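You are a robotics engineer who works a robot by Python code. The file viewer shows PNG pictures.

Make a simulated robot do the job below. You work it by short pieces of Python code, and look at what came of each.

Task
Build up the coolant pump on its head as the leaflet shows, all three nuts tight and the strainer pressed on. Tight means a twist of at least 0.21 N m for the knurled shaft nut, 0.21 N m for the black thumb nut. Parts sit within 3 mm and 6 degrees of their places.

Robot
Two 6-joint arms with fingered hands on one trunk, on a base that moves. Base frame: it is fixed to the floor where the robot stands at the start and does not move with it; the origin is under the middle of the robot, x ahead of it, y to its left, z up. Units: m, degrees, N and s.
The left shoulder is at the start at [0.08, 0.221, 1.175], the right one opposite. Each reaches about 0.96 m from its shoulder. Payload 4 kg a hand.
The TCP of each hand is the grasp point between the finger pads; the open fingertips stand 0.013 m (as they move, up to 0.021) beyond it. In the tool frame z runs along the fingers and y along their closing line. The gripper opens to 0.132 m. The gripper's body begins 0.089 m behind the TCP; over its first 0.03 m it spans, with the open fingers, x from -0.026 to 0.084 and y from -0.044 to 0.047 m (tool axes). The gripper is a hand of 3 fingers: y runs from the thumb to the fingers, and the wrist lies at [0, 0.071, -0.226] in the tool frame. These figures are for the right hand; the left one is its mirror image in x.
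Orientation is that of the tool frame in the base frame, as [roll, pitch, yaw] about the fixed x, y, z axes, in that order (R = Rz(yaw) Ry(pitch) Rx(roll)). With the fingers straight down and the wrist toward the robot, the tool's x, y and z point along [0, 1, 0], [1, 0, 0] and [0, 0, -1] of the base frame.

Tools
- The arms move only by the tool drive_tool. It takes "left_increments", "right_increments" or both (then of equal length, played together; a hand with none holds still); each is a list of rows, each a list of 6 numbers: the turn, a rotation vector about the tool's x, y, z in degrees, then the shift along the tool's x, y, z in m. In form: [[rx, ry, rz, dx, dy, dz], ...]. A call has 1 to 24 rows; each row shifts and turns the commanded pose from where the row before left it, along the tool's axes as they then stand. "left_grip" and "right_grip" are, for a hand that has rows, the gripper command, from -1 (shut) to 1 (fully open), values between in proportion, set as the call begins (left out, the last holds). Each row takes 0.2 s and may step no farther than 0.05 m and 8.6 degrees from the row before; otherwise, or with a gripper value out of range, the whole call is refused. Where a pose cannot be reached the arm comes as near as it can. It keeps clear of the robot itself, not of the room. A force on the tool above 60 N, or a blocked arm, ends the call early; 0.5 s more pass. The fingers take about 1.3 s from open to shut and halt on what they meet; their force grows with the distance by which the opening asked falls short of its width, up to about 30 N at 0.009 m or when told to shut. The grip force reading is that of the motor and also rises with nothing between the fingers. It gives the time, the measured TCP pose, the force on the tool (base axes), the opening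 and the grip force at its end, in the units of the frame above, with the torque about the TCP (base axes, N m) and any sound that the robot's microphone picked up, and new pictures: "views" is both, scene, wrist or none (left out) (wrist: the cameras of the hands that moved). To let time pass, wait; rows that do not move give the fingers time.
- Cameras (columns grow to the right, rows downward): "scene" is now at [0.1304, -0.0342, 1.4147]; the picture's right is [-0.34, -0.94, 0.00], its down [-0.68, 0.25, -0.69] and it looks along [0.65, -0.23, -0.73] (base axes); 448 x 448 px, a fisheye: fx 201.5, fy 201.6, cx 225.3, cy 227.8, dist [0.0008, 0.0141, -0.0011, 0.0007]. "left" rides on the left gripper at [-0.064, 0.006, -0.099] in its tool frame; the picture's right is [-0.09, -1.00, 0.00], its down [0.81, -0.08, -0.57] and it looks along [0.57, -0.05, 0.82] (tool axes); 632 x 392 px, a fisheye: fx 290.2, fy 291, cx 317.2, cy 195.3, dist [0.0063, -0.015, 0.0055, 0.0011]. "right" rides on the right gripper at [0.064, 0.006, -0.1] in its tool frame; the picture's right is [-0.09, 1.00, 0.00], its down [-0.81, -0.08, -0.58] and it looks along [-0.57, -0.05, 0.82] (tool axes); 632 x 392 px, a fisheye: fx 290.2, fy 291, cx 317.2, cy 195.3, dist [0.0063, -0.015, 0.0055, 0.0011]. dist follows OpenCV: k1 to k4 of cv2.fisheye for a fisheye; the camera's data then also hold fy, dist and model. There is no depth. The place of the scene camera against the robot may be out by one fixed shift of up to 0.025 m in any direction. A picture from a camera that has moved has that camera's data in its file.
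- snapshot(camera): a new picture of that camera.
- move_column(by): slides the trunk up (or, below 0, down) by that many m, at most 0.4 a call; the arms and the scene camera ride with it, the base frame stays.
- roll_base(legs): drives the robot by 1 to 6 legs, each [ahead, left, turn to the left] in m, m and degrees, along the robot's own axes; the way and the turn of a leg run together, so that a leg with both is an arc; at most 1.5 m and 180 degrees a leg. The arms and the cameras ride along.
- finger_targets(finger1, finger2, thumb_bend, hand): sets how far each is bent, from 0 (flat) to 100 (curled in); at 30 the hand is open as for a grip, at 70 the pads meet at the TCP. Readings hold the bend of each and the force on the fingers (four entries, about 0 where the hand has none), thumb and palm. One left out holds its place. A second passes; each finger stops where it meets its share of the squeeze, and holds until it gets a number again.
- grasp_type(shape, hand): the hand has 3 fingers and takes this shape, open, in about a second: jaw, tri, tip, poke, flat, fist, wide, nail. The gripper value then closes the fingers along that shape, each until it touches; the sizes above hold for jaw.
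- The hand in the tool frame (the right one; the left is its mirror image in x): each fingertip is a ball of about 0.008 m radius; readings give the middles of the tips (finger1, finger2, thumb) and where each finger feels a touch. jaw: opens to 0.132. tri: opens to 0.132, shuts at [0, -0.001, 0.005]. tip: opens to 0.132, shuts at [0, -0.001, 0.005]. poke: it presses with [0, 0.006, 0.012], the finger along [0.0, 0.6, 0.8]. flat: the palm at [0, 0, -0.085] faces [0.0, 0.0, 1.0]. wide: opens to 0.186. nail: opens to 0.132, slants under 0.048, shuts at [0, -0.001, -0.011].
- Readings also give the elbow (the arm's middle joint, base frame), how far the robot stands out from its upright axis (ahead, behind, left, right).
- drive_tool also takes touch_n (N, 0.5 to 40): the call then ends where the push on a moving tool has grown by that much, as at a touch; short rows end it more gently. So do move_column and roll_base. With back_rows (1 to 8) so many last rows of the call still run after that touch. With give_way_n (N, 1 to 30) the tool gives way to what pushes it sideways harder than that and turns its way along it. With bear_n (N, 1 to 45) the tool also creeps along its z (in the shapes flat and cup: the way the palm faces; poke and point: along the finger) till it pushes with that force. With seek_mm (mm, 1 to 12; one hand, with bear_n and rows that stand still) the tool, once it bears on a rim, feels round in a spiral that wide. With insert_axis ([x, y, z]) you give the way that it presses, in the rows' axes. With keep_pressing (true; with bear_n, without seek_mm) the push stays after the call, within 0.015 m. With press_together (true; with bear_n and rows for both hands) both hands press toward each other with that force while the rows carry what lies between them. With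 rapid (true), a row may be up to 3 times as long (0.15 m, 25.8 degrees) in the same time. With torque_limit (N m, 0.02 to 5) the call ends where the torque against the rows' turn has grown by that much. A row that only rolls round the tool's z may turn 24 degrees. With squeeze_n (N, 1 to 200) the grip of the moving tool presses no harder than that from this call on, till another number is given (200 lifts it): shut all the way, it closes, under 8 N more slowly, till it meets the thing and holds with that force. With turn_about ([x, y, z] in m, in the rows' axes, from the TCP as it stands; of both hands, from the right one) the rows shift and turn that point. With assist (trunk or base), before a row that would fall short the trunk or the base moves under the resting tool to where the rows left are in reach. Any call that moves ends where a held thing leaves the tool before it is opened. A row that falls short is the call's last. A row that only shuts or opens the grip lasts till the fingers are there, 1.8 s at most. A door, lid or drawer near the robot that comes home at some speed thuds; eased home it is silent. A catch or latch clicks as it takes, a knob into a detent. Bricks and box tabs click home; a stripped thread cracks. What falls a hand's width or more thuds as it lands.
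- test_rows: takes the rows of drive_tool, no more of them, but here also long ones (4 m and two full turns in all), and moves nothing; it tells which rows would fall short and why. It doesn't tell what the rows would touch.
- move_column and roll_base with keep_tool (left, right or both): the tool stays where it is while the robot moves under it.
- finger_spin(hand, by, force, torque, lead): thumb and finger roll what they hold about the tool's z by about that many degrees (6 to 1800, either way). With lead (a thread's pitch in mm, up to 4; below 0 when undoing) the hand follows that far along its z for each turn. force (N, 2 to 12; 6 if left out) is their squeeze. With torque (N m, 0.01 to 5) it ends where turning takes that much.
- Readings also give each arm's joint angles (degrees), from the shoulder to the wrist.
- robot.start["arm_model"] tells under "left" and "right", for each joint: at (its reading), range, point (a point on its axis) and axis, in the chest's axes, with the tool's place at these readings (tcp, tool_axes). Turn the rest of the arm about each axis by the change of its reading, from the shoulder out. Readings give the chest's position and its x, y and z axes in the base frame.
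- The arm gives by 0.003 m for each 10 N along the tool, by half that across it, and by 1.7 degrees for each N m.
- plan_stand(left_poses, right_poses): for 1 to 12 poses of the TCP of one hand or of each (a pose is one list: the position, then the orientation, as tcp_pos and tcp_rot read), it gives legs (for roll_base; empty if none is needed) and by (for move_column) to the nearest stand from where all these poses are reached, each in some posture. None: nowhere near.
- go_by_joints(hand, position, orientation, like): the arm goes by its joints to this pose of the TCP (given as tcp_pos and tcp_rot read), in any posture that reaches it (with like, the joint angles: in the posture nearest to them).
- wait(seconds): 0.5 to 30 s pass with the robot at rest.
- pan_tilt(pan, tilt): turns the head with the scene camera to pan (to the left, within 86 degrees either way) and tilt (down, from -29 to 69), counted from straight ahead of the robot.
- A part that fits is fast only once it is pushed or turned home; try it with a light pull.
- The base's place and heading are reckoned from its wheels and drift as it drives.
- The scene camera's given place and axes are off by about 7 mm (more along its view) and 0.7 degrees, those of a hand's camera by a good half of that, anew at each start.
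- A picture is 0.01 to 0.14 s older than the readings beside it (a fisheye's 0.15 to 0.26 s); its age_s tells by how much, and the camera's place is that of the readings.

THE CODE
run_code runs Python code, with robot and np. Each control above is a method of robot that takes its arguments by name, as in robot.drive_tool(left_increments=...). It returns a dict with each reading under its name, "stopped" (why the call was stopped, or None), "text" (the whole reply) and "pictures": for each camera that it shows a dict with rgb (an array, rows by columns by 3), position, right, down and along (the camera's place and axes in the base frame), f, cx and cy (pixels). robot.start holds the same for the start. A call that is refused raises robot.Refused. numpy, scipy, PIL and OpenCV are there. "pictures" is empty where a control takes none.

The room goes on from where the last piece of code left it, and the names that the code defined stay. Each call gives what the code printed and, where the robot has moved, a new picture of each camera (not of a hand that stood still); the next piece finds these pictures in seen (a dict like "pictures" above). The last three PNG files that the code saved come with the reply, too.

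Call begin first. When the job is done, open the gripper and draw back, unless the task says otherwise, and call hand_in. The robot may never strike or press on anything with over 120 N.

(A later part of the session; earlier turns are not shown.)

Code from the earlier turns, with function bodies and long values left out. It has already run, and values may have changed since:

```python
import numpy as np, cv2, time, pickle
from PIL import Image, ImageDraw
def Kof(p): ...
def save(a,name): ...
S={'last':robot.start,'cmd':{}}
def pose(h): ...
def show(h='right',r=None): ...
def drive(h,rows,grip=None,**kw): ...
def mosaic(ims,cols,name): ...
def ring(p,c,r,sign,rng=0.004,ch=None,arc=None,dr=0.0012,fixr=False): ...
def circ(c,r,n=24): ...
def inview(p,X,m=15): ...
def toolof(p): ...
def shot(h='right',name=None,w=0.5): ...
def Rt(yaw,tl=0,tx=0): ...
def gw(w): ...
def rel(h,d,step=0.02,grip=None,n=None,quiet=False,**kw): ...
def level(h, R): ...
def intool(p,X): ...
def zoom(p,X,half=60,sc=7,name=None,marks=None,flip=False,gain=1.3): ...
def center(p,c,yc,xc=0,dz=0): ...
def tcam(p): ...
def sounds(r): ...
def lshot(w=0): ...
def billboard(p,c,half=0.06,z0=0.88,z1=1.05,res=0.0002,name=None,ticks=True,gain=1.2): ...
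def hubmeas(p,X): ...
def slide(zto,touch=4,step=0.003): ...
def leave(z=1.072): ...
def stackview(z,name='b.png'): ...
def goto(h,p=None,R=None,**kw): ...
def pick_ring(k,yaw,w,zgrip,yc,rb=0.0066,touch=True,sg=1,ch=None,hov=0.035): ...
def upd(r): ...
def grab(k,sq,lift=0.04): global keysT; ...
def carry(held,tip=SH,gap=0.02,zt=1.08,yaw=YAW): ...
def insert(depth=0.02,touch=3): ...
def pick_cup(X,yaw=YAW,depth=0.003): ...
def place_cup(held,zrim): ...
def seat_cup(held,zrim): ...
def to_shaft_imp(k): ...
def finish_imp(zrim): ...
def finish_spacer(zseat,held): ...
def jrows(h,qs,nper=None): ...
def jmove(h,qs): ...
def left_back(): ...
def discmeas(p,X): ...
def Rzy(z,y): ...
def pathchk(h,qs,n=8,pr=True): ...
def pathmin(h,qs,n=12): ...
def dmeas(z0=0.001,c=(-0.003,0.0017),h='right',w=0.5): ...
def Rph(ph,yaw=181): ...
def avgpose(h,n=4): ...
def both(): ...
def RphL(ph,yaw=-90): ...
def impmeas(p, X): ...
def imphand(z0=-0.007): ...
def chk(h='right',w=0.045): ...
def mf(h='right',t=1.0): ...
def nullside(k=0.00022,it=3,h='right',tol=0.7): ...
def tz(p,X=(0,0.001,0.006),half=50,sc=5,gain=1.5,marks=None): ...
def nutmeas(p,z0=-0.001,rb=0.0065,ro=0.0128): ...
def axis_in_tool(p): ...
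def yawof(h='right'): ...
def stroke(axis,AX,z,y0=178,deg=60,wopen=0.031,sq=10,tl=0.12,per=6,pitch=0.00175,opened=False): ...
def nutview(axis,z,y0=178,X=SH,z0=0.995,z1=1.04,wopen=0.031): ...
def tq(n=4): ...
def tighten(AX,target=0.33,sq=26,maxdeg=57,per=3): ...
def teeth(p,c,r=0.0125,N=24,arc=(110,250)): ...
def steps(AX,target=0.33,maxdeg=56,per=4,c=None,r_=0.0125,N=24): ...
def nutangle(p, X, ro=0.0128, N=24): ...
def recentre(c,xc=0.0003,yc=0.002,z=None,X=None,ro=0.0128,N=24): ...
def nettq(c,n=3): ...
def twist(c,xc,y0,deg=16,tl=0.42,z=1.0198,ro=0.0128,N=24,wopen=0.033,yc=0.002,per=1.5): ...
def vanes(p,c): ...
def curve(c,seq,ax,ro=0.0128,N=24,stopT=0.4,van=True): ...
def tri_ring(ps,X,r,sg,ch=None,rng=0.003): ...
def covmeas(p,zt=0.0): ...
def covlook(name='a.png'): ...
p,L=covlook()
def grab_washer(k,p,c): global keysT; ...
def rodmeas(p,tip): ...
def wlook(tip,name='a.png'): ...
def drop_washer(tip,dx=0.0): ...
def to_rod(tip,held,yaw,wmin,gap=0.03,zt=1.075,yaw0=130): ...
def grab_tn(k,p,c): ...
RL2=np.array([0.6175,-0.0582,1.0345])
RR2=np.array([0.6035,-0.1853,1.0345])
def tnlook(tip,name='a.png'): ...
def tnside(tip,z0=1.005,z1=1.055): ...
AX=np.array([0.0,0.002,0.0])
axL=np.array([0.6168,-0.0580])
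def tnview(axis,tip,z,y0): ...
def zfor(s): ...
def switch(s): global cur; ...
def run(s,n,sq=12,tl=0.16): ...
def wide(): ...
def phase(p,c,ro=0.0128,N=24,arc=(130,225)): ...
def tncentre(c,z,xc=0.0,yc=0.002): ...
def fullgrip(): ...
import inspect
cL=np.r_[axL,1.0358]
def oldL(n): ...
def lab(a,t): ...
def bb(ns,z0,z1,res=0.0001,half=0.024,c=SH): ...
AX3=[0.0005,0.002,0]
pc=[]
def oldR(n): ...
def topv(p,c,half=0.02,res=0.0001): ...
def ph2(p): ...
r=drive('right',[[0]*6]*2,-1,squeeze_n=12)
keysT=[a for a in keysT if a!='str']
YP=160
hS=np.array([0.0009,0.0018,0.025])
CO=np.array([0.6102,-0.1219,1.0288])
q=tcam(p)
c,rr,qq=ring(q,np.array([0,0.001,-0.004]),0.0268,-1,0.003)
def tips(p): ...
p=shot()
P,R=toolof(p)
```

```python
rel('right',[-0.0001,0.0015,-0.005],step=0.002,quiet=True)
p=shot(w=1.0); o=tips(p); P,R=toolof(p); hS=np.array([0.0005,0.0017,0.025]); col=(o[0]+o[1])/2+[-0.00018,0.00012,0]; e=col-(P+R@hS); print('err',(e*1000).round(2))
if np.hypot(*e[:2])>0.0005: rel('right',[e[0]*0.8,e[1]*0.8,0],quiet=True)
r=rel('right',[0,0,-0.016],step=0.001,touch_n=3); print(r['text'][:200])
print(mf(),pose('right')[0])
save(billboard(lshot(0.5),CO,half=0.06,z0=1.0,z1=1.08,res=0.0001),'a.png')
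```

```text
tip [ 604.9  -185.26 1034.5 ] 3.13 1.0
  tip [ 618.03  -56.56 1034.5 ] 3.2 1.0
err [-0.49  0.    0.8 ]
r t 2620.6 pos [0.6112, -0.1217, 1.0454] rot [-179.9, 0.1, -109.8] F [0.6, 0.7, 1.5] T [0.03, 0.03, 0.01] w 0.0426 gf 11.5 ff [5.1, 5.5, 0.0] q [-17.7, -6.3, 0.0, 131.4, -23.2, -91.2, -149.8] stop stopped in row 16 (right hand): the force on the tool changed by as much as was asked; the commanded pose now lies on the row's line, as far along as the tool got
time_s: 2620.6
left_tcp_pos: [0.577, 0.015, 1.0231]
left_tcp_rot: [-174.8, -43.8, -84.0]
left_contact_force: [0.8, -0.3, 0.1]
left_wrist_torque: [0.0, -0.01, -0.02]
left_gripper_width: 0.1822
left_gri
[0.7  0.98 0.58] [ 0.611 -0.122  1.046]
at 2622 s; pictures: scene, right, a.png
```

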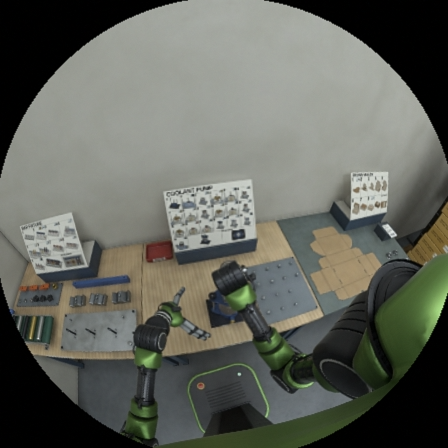

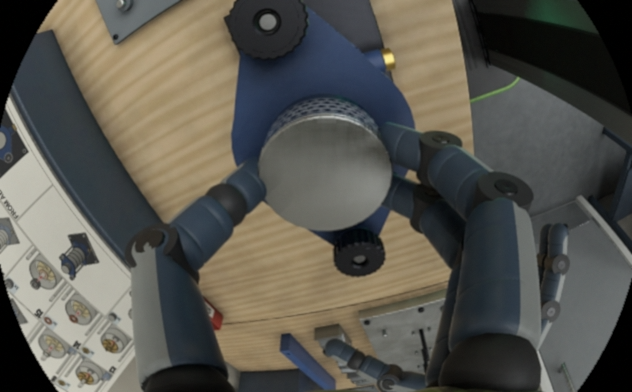

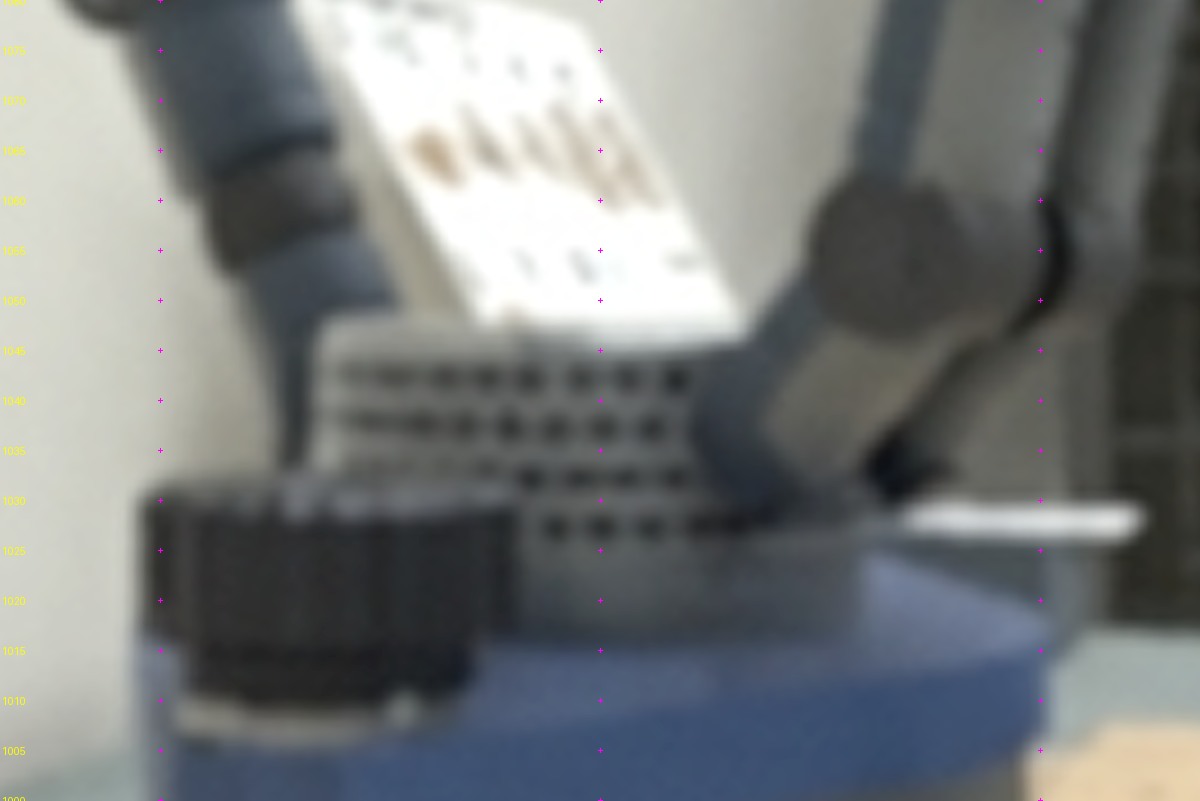

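```python
print(r['text'])
print(S['last']['text'])
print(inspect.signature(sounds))
```

```text
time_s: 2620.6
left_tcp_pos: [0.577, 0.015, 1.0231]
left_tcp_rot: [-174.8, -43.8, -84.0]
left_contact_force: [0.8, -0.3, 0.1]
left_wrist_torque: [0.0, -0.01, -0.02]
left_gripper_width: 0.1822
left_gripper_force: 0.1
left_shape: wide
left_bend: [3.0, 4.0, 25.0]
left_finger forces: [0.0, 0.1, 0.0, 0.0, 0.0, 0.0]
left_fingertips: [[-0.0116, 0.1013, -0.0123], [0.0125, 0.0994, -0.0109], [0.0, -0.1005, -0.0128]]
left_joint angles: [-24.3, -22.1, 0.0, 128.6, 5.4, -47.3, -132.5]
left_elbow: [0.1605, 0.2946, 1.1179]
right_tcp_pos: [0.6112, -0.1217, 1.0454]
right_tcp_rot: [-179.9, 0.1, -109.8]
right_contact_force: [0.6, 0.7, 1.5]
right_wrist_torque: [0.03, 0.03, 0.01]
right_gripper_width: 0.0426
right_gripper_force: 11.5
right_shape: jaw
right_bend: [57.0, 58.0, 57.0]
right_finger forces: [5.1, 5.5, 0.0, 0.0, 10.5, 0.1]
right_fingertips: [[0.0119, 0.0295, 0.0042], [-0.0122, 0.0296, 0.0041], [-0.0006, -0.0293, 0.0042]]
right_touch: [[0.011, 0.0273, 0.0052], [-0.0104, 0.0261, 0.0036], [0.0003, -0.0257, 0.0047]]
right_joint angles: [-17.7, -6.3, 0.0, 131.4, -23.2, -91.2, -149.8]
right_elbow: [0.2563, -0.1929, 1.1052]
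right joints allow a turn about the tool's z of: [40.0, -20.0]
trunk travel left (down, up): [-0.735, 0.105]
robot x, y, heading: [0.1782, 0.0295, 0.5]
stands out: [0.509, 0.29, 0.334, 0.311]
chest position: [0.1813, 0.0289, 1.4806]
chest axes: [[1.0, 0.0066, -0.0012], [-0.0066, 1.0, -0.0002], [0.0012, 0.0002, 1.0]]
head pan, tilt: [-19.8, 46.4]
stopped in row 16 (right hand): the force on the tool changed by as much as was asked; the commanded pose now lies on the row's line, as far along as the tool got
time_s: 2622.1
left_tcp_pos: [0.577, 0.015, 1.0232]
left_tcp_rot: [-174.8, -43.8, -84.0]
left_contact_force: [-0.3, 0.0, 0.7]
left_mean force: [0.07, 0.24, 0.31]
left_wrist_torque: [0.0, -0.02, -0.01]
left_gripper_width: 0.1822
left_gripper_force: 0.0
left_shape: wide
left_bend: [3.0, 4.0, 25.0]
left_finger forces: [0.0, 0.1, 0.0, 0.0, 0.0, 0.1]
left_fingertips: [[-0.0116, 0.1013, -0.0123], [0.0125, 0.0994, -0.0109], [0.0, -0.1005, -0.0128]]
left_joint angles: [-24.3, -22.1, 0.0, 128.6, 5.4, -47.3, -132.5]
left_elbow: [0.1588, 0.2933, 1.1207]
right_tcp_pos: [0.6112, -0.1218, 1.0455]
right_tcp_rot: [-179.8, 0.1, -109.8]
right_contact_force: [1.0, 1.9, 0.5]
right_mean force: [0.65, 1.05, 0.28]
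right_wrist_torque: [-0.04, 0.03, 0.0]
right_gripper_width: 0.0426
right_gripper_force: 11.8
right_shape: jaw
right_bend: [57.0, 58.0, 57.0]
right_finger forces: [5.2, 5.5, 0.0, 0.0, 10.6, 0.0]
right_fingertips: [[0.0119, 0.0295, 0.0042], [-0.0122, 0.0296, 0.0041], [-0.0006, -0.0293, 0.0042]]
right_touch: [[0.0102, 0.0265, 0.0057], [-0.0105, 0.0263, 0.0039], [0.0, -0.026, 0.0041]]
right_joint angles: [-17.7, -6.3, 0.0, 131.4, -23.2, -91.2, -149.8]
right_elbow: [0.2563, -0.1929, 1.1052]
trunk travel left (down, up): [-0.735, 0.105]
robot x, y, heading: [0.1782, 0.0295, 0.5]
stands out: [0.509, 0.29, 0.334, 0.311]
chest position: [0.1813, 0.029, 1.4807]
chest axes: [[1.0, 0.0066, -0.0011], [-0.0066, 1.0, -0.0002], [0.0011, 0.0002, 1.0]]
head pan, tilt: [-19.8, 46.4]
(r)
at 2622 s; pictures: none, as the robot has not moved
```

```python
def stv(): return billboard(lshot(0.5),CO,half=0.04,z0=1.008,z1=1.056,res=0.0001)
v0=stv()
def snd(r): return [l for l in r['text'].split('\n') if ':' not in l.split(' ')[0] and not l.startswith(('left_','right_','trunk','robot x','stands','chest','head','right joints'))]
for i in range(5):
    r=rel('right',[0,0,-0.001],step=0.0005,quiet=True); F=mf(t=0.6); print(pose('right')[0],F,S['last']['right_gripper_width'],snd(r),snd(S['last']))
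    if F[2]>10: break
v1=stv(); mosaic([v0,v1],2,'a.png')
```

```text
[ 0.611 -0.121  1.046] [-0.22 -0.34  1.85] 0.0421 [] []
[ 0.611 -0.121  1.045] [0.61 0.12 5.05] 0.0421 [] []
[ 0.611 -0.122  1.045] [0.16 0.59 5.39] 0.0421 [] []
[ 0.611 -0.121  1.044] [-1.09 -0.53  7.38] 0.0434 [] []
[ 0.611 -0.121  1.043] [-1.69 -0.94 10.2 ] 0.0433 [] []
at 2629 s; pictures: scene, a.png
```

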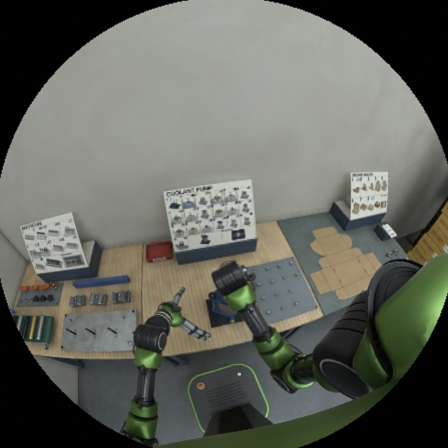

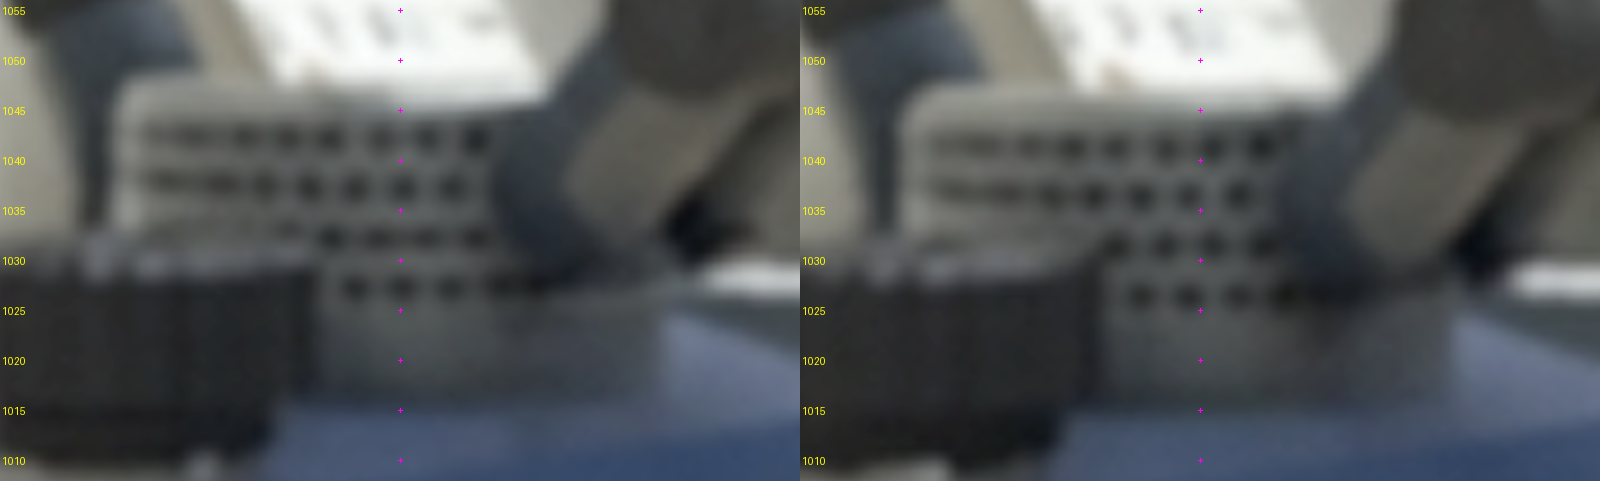

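```python
for i in range(9):
    r=rel('right',[0,0,0.001],step=0.0005,quiet=True); F=mf(t=0.6); print((pose('right')[0]*1000).round(1),F,S['last']['right_gripper_width'],snd(r),snd(S['last']))
    if F[2]<-3: break
v2=stv(); mosaic([v1,v2],2,'a.png')
```

```text
[ 610.7 -120.9 1043.5] [-0.81 -1.46  8.75] 0.0436 [] []
[ 610.7 -120.9 1043.7] [-0.09 -1.1   6.62] 0.0437 [] []
[ 610.8 -120.9 1043.9] [-1.74 -0.41  4.59] 0.0435 [] []
[ 610.8 -121.2 1044.1] [0.25 0.36 2.22] 0.0435 [] []
[ 610.7 -121.3 1044.4] [ 0.7  1.6 -0.2] 0.0435 [] []
[ 611.3 -121.7 1044.8] [ 0.46  1.54 -0.49] 0.0433 [] []
[ 612.3 -120.7 1046.1] [ 0.1  -0.01 -0.7 ] 0.0433 [] []
[ 610.3 -121.7 1048.3] [-0.5   0.92 -0.97] 0.0424 [] []
[ 610.2 -121.7 1048.4] [-0.29  1.92 -1.22] 0.0424 [] []
at 2640 s; pictures: scene, right, a.png
```

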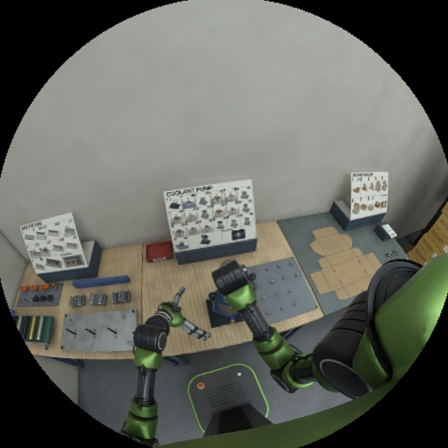

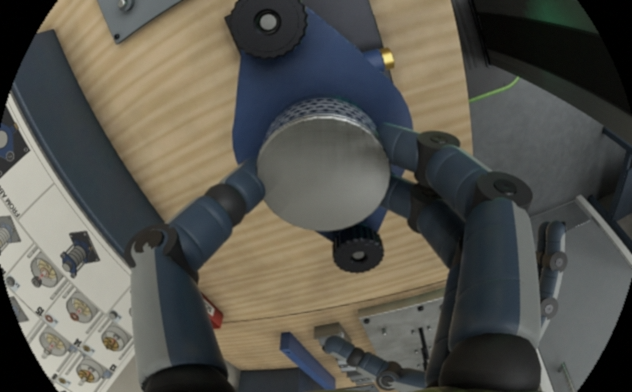

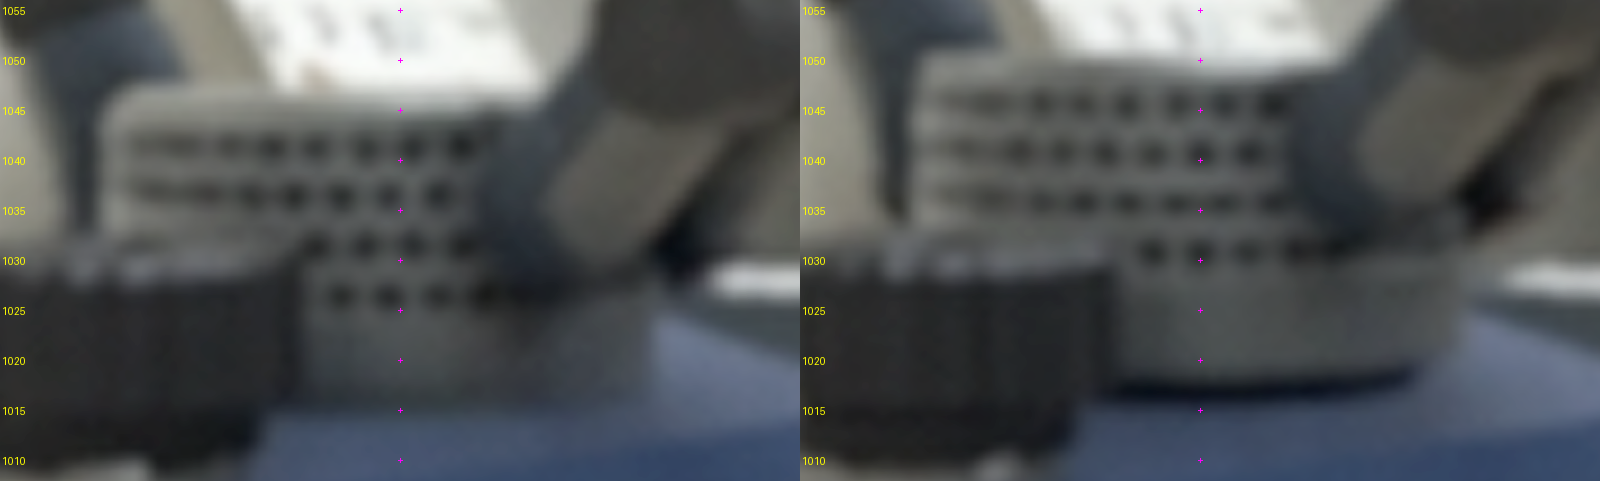

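```python
r=rel('right',[0,0,-0.007],step=0.001,touch_n=3,quiet=True); print((pose('right')[0]*1000).round(1),mf(),snd(r))
r=drive('right',[[0]*6]*2,gw(0.07)); print(snd(r))
leave(1.075); v3=stv()
p=shot(); c,rr,q=ring(p,np.r_[CO[:2],1.047],0.027,-1,0.003); print((c*1000).round(2),rr,q); o=tips(p); print(((o[0]+o[1])/2*1000).round(2))
save(v3,'a.png')
```

```text
[ 611.2 -121.1 1043.8] [ 0.51  2.   -0.19] ["stopped in row 7 (right hand): the force on the tool changed by as much as was asked; the commanded pose now lies on the row's line, as far along as the tool got"]
   NOTE {'heard': 'snap'}
[]
[ 610.74 -121.88 1047.  ] 0.02751451633948549 0.8611111111111112
  tip [ 603.62 -186.12 1034.5 ] 3.14 1.0
  tip [ 617.04  -57.3  1034.5 ] 3.23 1.0
[ 610.33 -121.71 1034.5 ]
at 2647 s; pictures: scene, right, a.png
```

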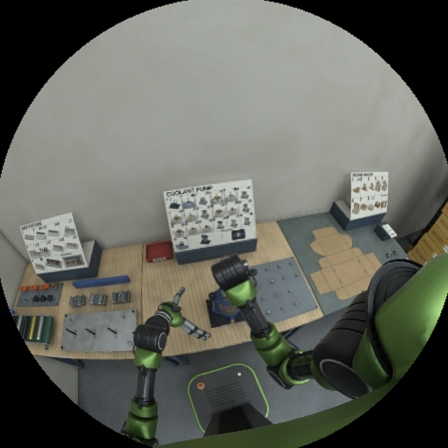

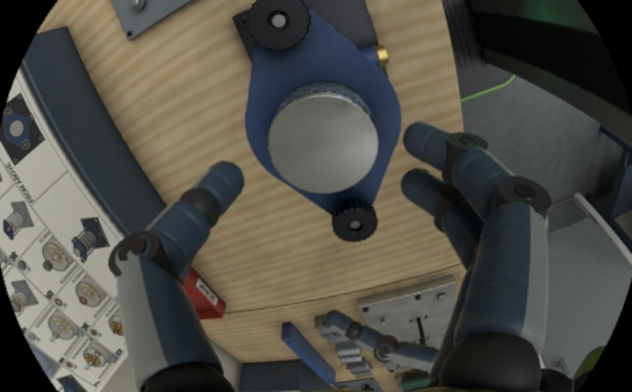

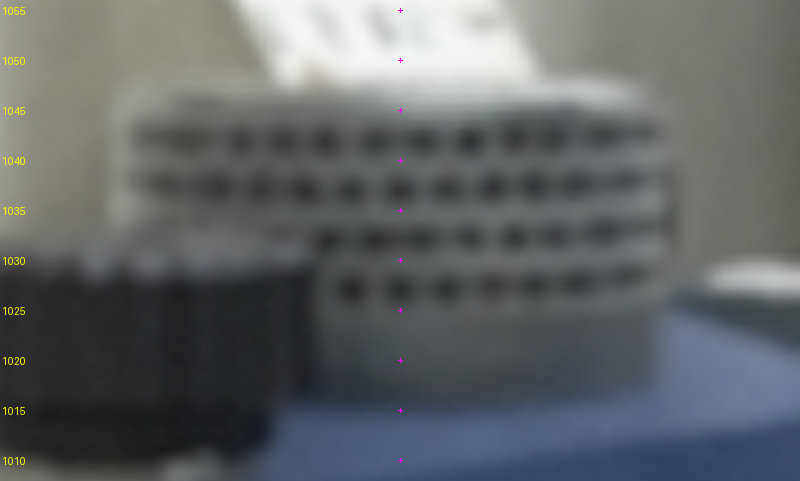

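```python
print([l for l in r['text'].split('\n') if not l.startswith('left_')])
R=Rt(YP); ST=np.array([0.6105,-0.1219,1.047])
drive('right',[[0]*6],gw(0.012),squeeze_n=200); upd(robot.wait(seconds=0.5)); print(S['last']['right_fingertips'])
goto('right',np.r_[ST[:2],1.067],R,step=0.004,quiet=True)
r=rel('right',[0,0,-0.012],step=0.001,touch_n=3,quiet=True); print((pose('right')[0]*1000).round(1),mf(),S['last'].get('right_touch'))
for i in range(10):
    r=rel('right',[0,0,-0.0015],step=0.0005,quiet=True); F=mf(t=0.6); print((pose('right')[0]*1000).round(1),F,S['last']['right_gripper_width'],r.get('heard'))
    if F[2]>22: break
v4=stv(); mosaic([v3,v4],2,'a.png')
```

```text
['time_s: 2645.0', 'right_tcp_pos: [0.6105, -0.1226, 1.0446]', 'right_tcp_rot: [-179.8, 0.2, -109.8]', 'right_contact_force: [0.6, 0.4, -0.1]', 'right_mean force: [0.3, 0.71, 0.2]', 'right_wrist_torque: [0.0, -0.01, 0.01]', 'right_gripper_width: 0.0688', 'right_gripper_force: 0.1', 'right_shape: jaw', 'right_bend: [49.0, 49.0, 49.0]', 'right_finger forces: [0.0, 0.1, 0.0, 0.0, 0.1, 0.1]', 'right_fingertips: [[0.012, 0.0426, 0.0046], [-0.0111, 0.0423, 0.0052], [0.0003, -0.044, 0.004]]', 'right_joint angles: [-17.7, -6.5, 0.0, 131.5, -23.2, -91.0, -149.7]', 'right_elbow: [0.2566, -0.1877, 1.1051]', "right joints allow a turn about the tool's z of: [40.0, -20.0]", 'trunk travel left (down, up): [-0.735, 0.105]', 'robot x, y, heading: [0.1782, 0.0294, 0.5]', 'stands out: [0.509, 0.29, 0.334, 0.311]', 'chest position: [0.1797, 0.0298, 1.4828]', 'chest axes: [[1.0, 0.0066, -0.0011], [-0.0066, 1.0, 0.0], [0.0011, 0.0, 1.0]]', 'head pan, tilt: [-19.8, 46.4]', 'heard: snap']
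[[0.012, 0.0141, 0.0048], [-0.012, 0.014, 0.0054], [0.0003, -0.0151, 0.0044]]
[ 610.2 -120.5 1064.8] [-0.29 -1.24  2.89] [None, None, [0.001, -0.016, 0.0154]]
[ 610.1 -120.3 1065.1] [-0.69 -1.17  4.42] 0.012 None
[ 612.  -119.8 1063.7] [0.77 0.06 6.71] 0.0116 None
[ 611.6 -119.7 1063.7] [ 0.26  0.66 10.69] 0.0136 None
[ 611.7 -119.8 1064. ] [-0.77  0.6  14.97] 0.0123 None
[ 609.6 -119.2 1064.2] [ 1.3  -0.68 18.18] 0.0118 None
[ 610.1 -120.  1063.1] [-0.89  0.14 20.93] 0.0119 None
[ 609.8 -119.9 1063.1] [-1.74  0.38 24.27] 0.0118 None
at 2665 s; pictures: scene, right, a.png
```

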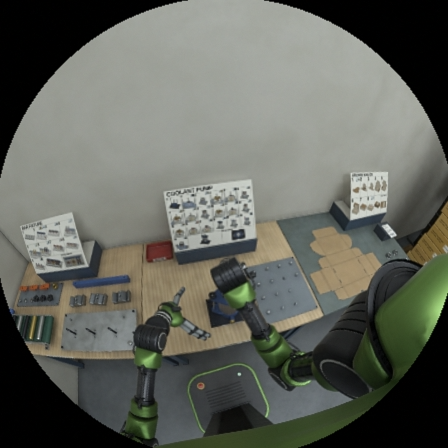

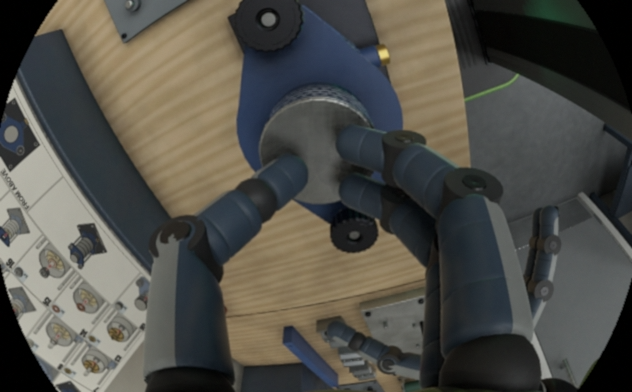

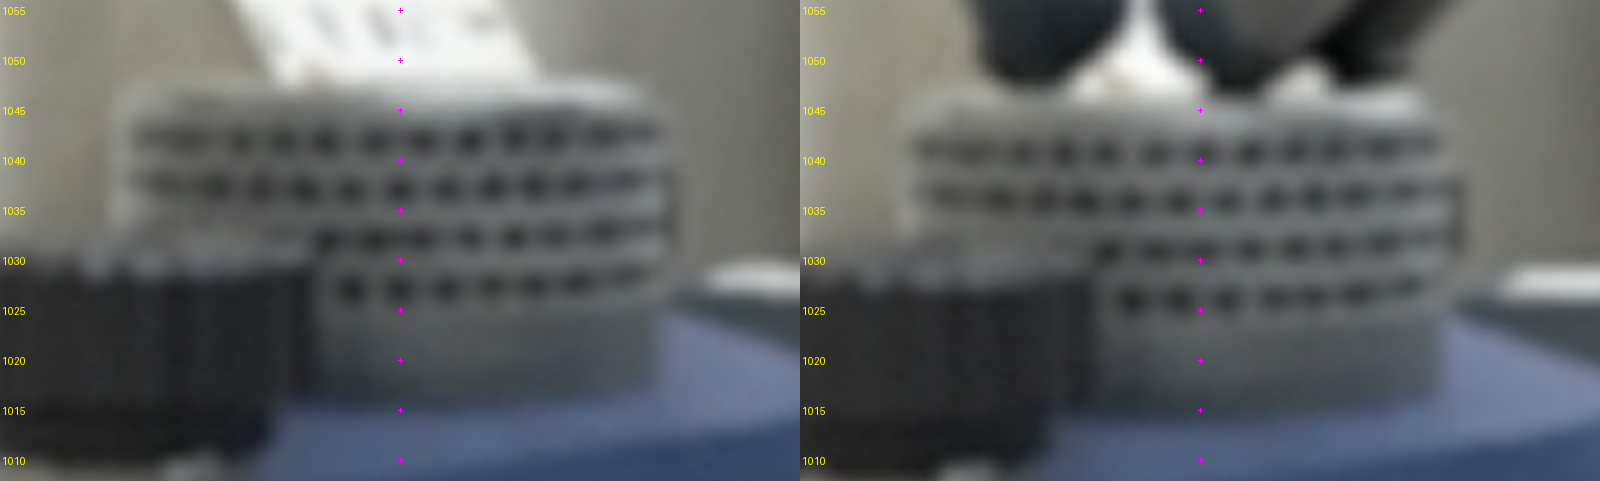

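```python
rel('right',[0,0,0.018],step=0.003,quiet=True); print(pose('right')[0],mf())
drive('right',[[0]*6],gw(0.07))
p=shot(); c,rr,q=ring(p,np.r_[CO[:2],1.0485],0.027,-1,0.003); print((c*1000).round(2),rr,q)
P,_=toolof(p); center(p,c,0.001,dz=1.056-P[2])
p=shot(); c,rr,q=ring(p,np.r_[CO[:2],1.0485],0.027,-1,0.003); P,_=toolof(p); print((intool(p,c)*1000).round(2),rr,q)
center(p,c,0.001,dz=-0.002); r=rel('right',[0,0,1.0455-P[2]+0.002],step=0.002,touch_n=3,quiet=True); print(r['stopped'])
r=drive('right',[[0]*6],-1,squeeze_n=7); show(); print(r.get('right_touch'),r.get('heard'))
nullside(); v5=stv()
for i in range(7):
    r=rel('right',[0,0,0.001],step=0.0005,quiet=True); F=mf(t=0.6); print((pose('right')[0]*1000).round(1),F,S['last']['right_gripper_width'],r.get('heard'),S['last'].get('heard'))
    if F[2]<-3.5: break
v6=stv(); mosaic([v5,v6],2,'a.png')
```

```text
[ 0.611 -0.122  1.071] [ 0.01 -0.18 -0.01]
[ 610.34 -122.52 1048.5 ] 0.02704293671148285 0.9305555555555556
[-0.14  0.04  7.22] 0.02724869748747478 0.6666666666666666
None
r t 2674.2 pos [0.6108, -0.1222, 1.0462] rot [-180.0, 0.1, -110.3] F [0.9, 0.6, -0.2] T [0.02, 0.02, 0.0] w 0.0482 gf 7.5 ff [3.3, 2.8, 0.1] q [-17.7, -6.2, 0.0, 131.4, -23.4, -91.6, -149.5] stop None
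[[0.0101, 0.0279, 0.0045], [-0.0088, 0.0264, 0.0045], [0.0005, -0.0257, 0.0046]] None
F [ 0.21 -0.22 -0.03] [ 0.611 -0.122  1.046]
[ 610.2 -122.2 1046.6] [ 1.98  0.9  -0.02] 0.048 None None
[ 611.3 -122.3 1047.2] [ 0.48 -0.18 -2.62] 0.048 None None
[ 611.5 -122.3 1047.6] [-0.08 -0.26 -3.1 ] 0.0479 None None
[ 610.7 -121.9 1048.4] [-0.31  1.27 -6.07] 0.0476 None None
at 2681 s; pictures: scene, right, a.png
```

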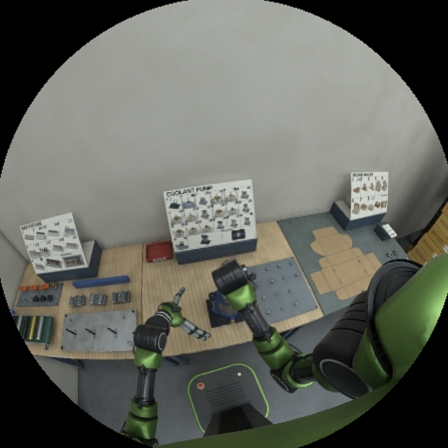

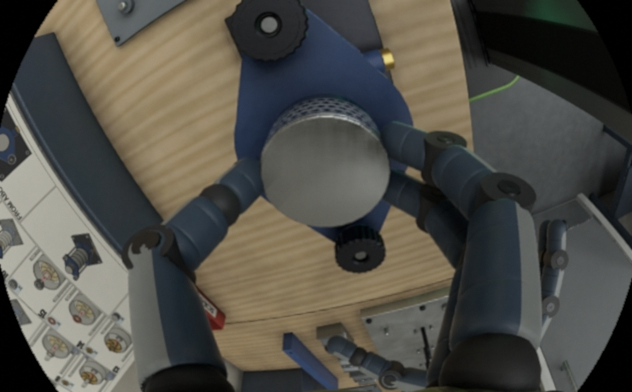

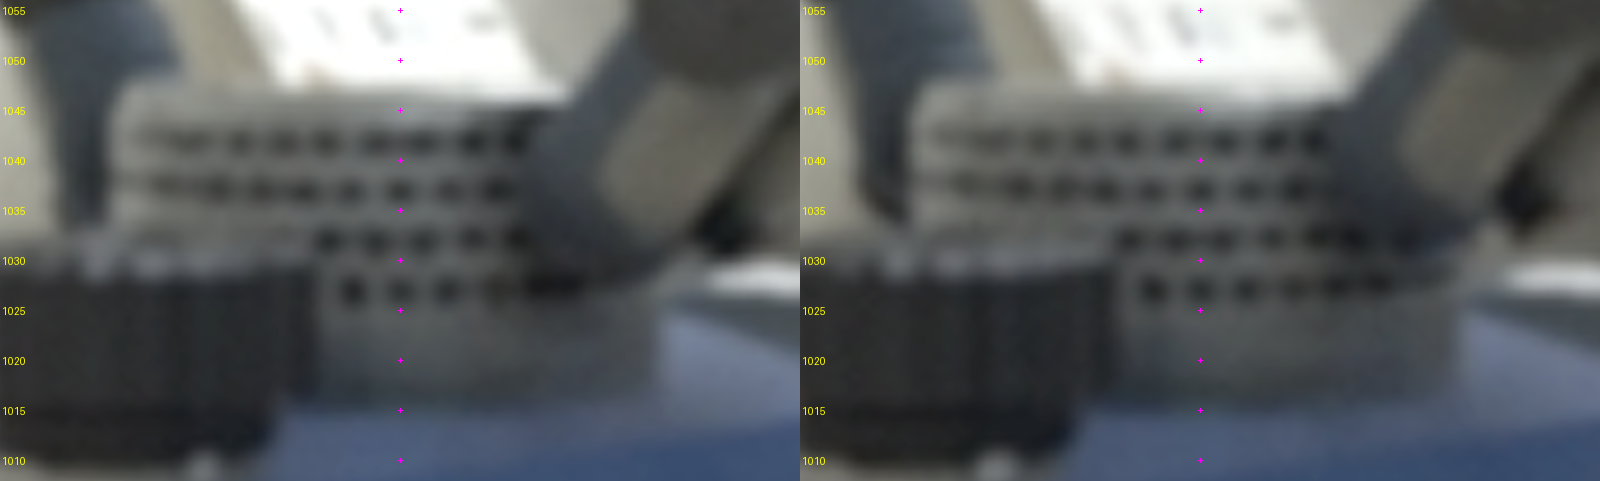

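```python
for i in range(5):
    r=rel('right',[0,0,-0.001],step=0.0005,quiet=True); F=mf(t=0.6)
    if F[2]>0.5: break
print(F); r=drive('right',[[0]*6]*2,gw(0.07)); print(r.get('heard'))
leave(1.075)
R=Rt(182); goto('right',np.r_[axL-(R@AX)[:2],1.072],R,step=0.02,quiet=True); drive('right',[[0]*6],gw(0.036)); upd(robot.wait(seconds=0.5))
P,_=pose('right'); r=rel('right',np.r_[axL-(R@AX)[:2],1.0365]-P,step=0.004,touch_n=4,quiet=True); print(r['stopped'])
cur='L'; tncentre(cL,1.0362)
```

```text
[-0.69 -0.98  1.42]
None
None
centre [-0.7  2.2 -2. ] phase 6.8 (3.6)
centre [0.1 2.9 1.3] phase 6.7 (3.0)
centre [0.2 1.8 0.4] phase 6.6 (3.0)
at 2696 s; pictures: scene, right
```

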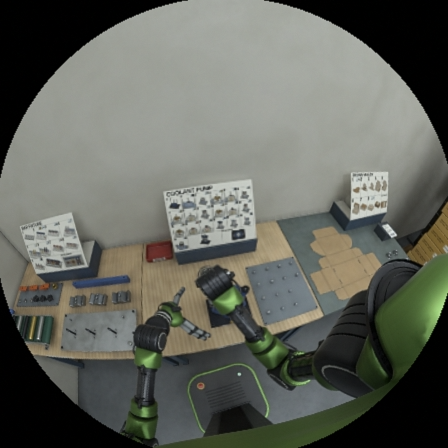

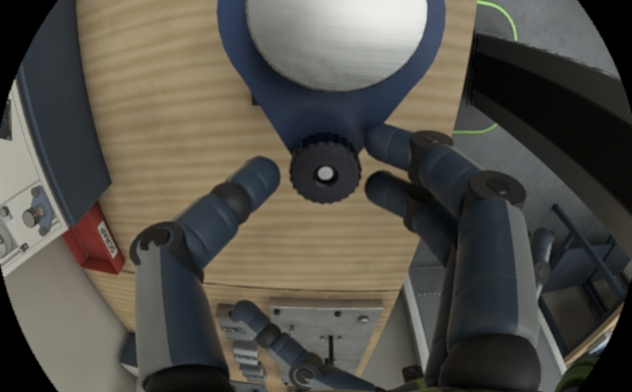

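```python
fullgrip()
curve(cL,[3]*12,AX3,ro=0.0142,stopT=0.385,van=False)
print(yawof())
```

```text
29.9 [[0.0078, 0.0148, 0.0045], [-0.0079, 0.0128, 0.0045], [0.001, -0.0134, 0.0038]]
hand   2.3 Tend  0.15 T  0.11 F  4.8 Fz  0.0 nut   6.3 (2.9) vane   0.0 [0.9 2.2] 0.0191 0.0157 -0.0179
hand   5.3 Tend  0.19 T  0.23 F  4.5 Fz -0.2 nut   6.2 (2.6) vane   0.0 [1.5 2.5] 0.0194 0.0157 -0.0179
hand   8.0 Tend  0.29 T  0.32 F  6.9 Fz  0.3 nut   6.5 (3.1) vane   0.0 [1.9 2.4] 0.019 0.0157 -0.0179
hand  11.2 Tend  0.33 T  0.32 F  5.8 Fz -0.2 nut   6.4 (3.1) vane   0.0 [1.6 2.4] 0.019 0.0157 -0.0179
hand  14.4 Tend  0.12 T  0.13 F  3.4 Fz -0.3 nut   5.9 (2.8) vane   0.0 [0.2 2.5] 0.019 0.0171 -0.0179
hand  17.4 Tend  0.24 T  0.24 F  3.8 Fz  0.1 nut   6.6 (3.2) vane   0.0 [-0.2  1.9] 0.0186 0.0171 -0.0175
hand  20.3 Tend  0.30 T  0.27 F  1.3 Fz  0.1 nut   6.2 (2.8) vane   0.0 [-0.9  2.1] 0.0186 0.0171 -0.0175
hand  22.9 Tend  0.37 T  0.36 F  2.5 Fz -0.1 nut   5.8 (2.9) vane   0.0 [-1.3  2.2] 0.0186 0.0178 -0.0175
hand  26.3 Tend  0.38 T  0.37 F  2.2 Fz  0.2 nut   2.5 (3.0) vane   0.0 [-1.1  2.1] 0.0183 0.0178 -0.0175
hand  29.1 Tend  0.39 T  0.39 F  3.3 Fz  0.2 nut   0.2 (3.5) vane   0.0 [-0.5  2. ] 0.0171 0.0185 -0.0175
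153.0
at 2715 s; pictures: scene, right
```

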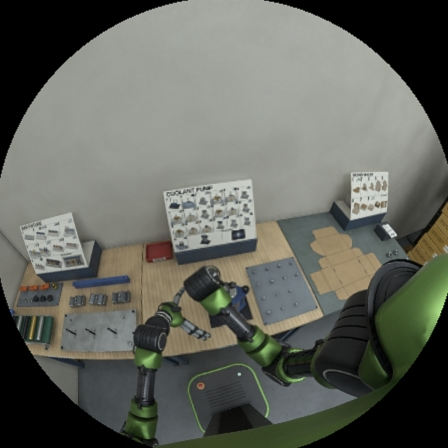

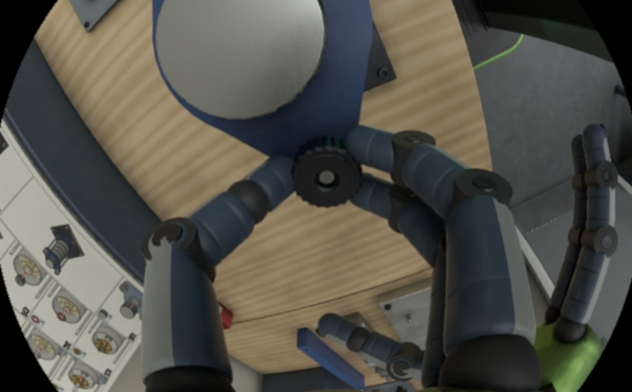

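```python
r=drive('right',[[0]*6],gw(0.036)); print(r.get('heard'))
leave(1.082)
goto('right',[0.615,-0.12,1.085],Rt(160),step=0.02,quiet=True); drive('right',[[0]*6],1); p=shot(w=1.0)
c,rr,q=ring(p,np.r_[CO[:2],1.0485],0.027,-1,0.003); o=tips(p); print('strainer',(c*1000).round(2),rr,q,'mid rods',((o[0]+o[1])/2*1000).round(2))
zoom(p,CO,130,4,'b.png')
goto('right',[0.60,-0.36,1.085],Rt(150),step=0.03,quiet=True)
L=lshot(1.0); save(billboard(L,CO,half=0.09,z0=0.86,z1=1.06,res=0.0002,ticks=False),'a.png')
show()
```

```text
None
  tip [ 616.5   -57.15 1034.5 ] 3.25 0.94
Traceback (most recent call last):
  File "code259", line 4, in <module>
    c,rr,q=ring(p,np.r_[CO[:2],1.0485],0.027,-1,0.003); o=tips(p); print('strainer',(c*1000).round(2),rr,q,'mid rods',((o[0]+o[1])/2*1000).round(2))
                                                                                                                        ~~~~^~~~~
TypeError: unsupported operand type(s) for +: 'NoneType' and 'float'
at 2721 s; pictures: scene, right
```

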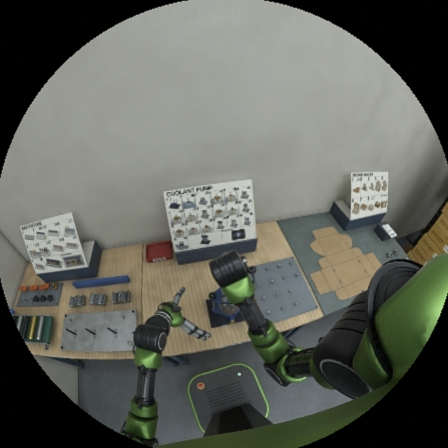

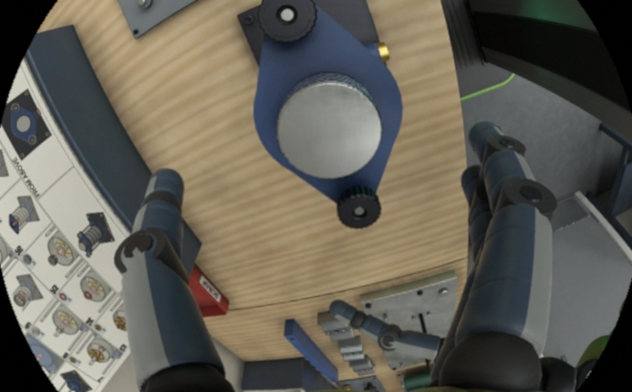

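```python
print('strainer',(c*1000).round(2),rr,q)
goto('right',[0.61,-0.36,1.085],Rt(150),step=0.03,quiet=True)
L=lshot(1.0); save(billboard(L,CO,half=0.09,z0=0.86,z1=1.06,res=0.0002,ticks=False),'a.png')
show()
sc=robot.snapshot(camera='scene')['pictures']['scene']['rgb']; s0=np.array(Image.open('pics/000_scene.png').convert('RGB'))
save(np.array(Image.fromarray(np.hstack([s0,sc])).resize((1792,896),Image.LANCZOS)),'b.png')
```

```text
strainer [ 610.04 -121.92 1048.5 ] 0.0269517036497844 0.8194444444444444
Traceback (most recent call last):
  File "code260", line 2, in <module>
    goto('right',[0.61,-0.36,1.085],Rt(150),step=0.03,quiet=True)
    ~~~~^^^^^^^^^^^^^^^^^^^^^^^^^^^^^^^^^^^^^^^^^^^^^^^^^^^^^^^^^
  File "code72", line 10, in goto
    if 'every row is in reach' not in t['text']: raise RuntimeError(t['text'])
                                                 ^^^^^^^^^^^^^^^^^^^^^^^^^^^^^
RuntimeError: right hand would fall short: row 5 (row 5: joint 6 at its end (1 is at the shoulder); short by 0.038 m and 1.0 degrees; no clear posture reaches the last pose from here; it does with the base 0.071 m ahead and 0.071 to the left; it does with the tool turned by [-14.0, -4.0, 0.0] degrees about the base axes; with assist the robot looks for a place from which the rows are in reach)
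right fingertips at the last pose, as now bent (base frame): [[0.54, -0.334, 1.08], [0.552, -0.313, 1.08], [0.675, -0.398, 1.081]]
at 2721 s; pictures: scene
```

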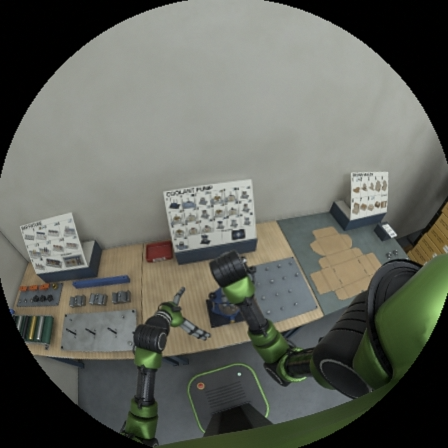

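```python
goto('right',[0.61,-0.27,1.085],Rt(145),step=0.03,quiet=True)
goto('right',[0.61,-0.37,1.06],Rt(125),step=0.03,quiet=True)
L=lshot(1.0); save(billboard(L,CO,half=0.09,z0=0.86,z1=1.06,res=0.0002,ticks=False),'a.png')
show()
sc=robot.snapshot(camera='scene')['pictures']['scene']['rgb']; s0=np.array(Image.open('pics/000_scene.png').convert('RGB'))
save(np.array(Image.fromarray(np.hstack([s0,sc])).resize((1792,896),Image.LANCZOS)),'b.png')
```

```text
r t 2725.7 pos [0.6113, -0.3698, 1.0611] rot [-179.7, -0.4, -145.2] F [0.5, 0.1, 0.1] T [-0.01, 0.02, 0.01] w 0.1317 gf 0.0 ff [0.0, 0.0, 0.1] q [21.4, 0.1, 0.0, 127.8, -21.6, -92.7, -153.9] stop None
at 2726 s; pictures: scene, right, a.png, b.png
```

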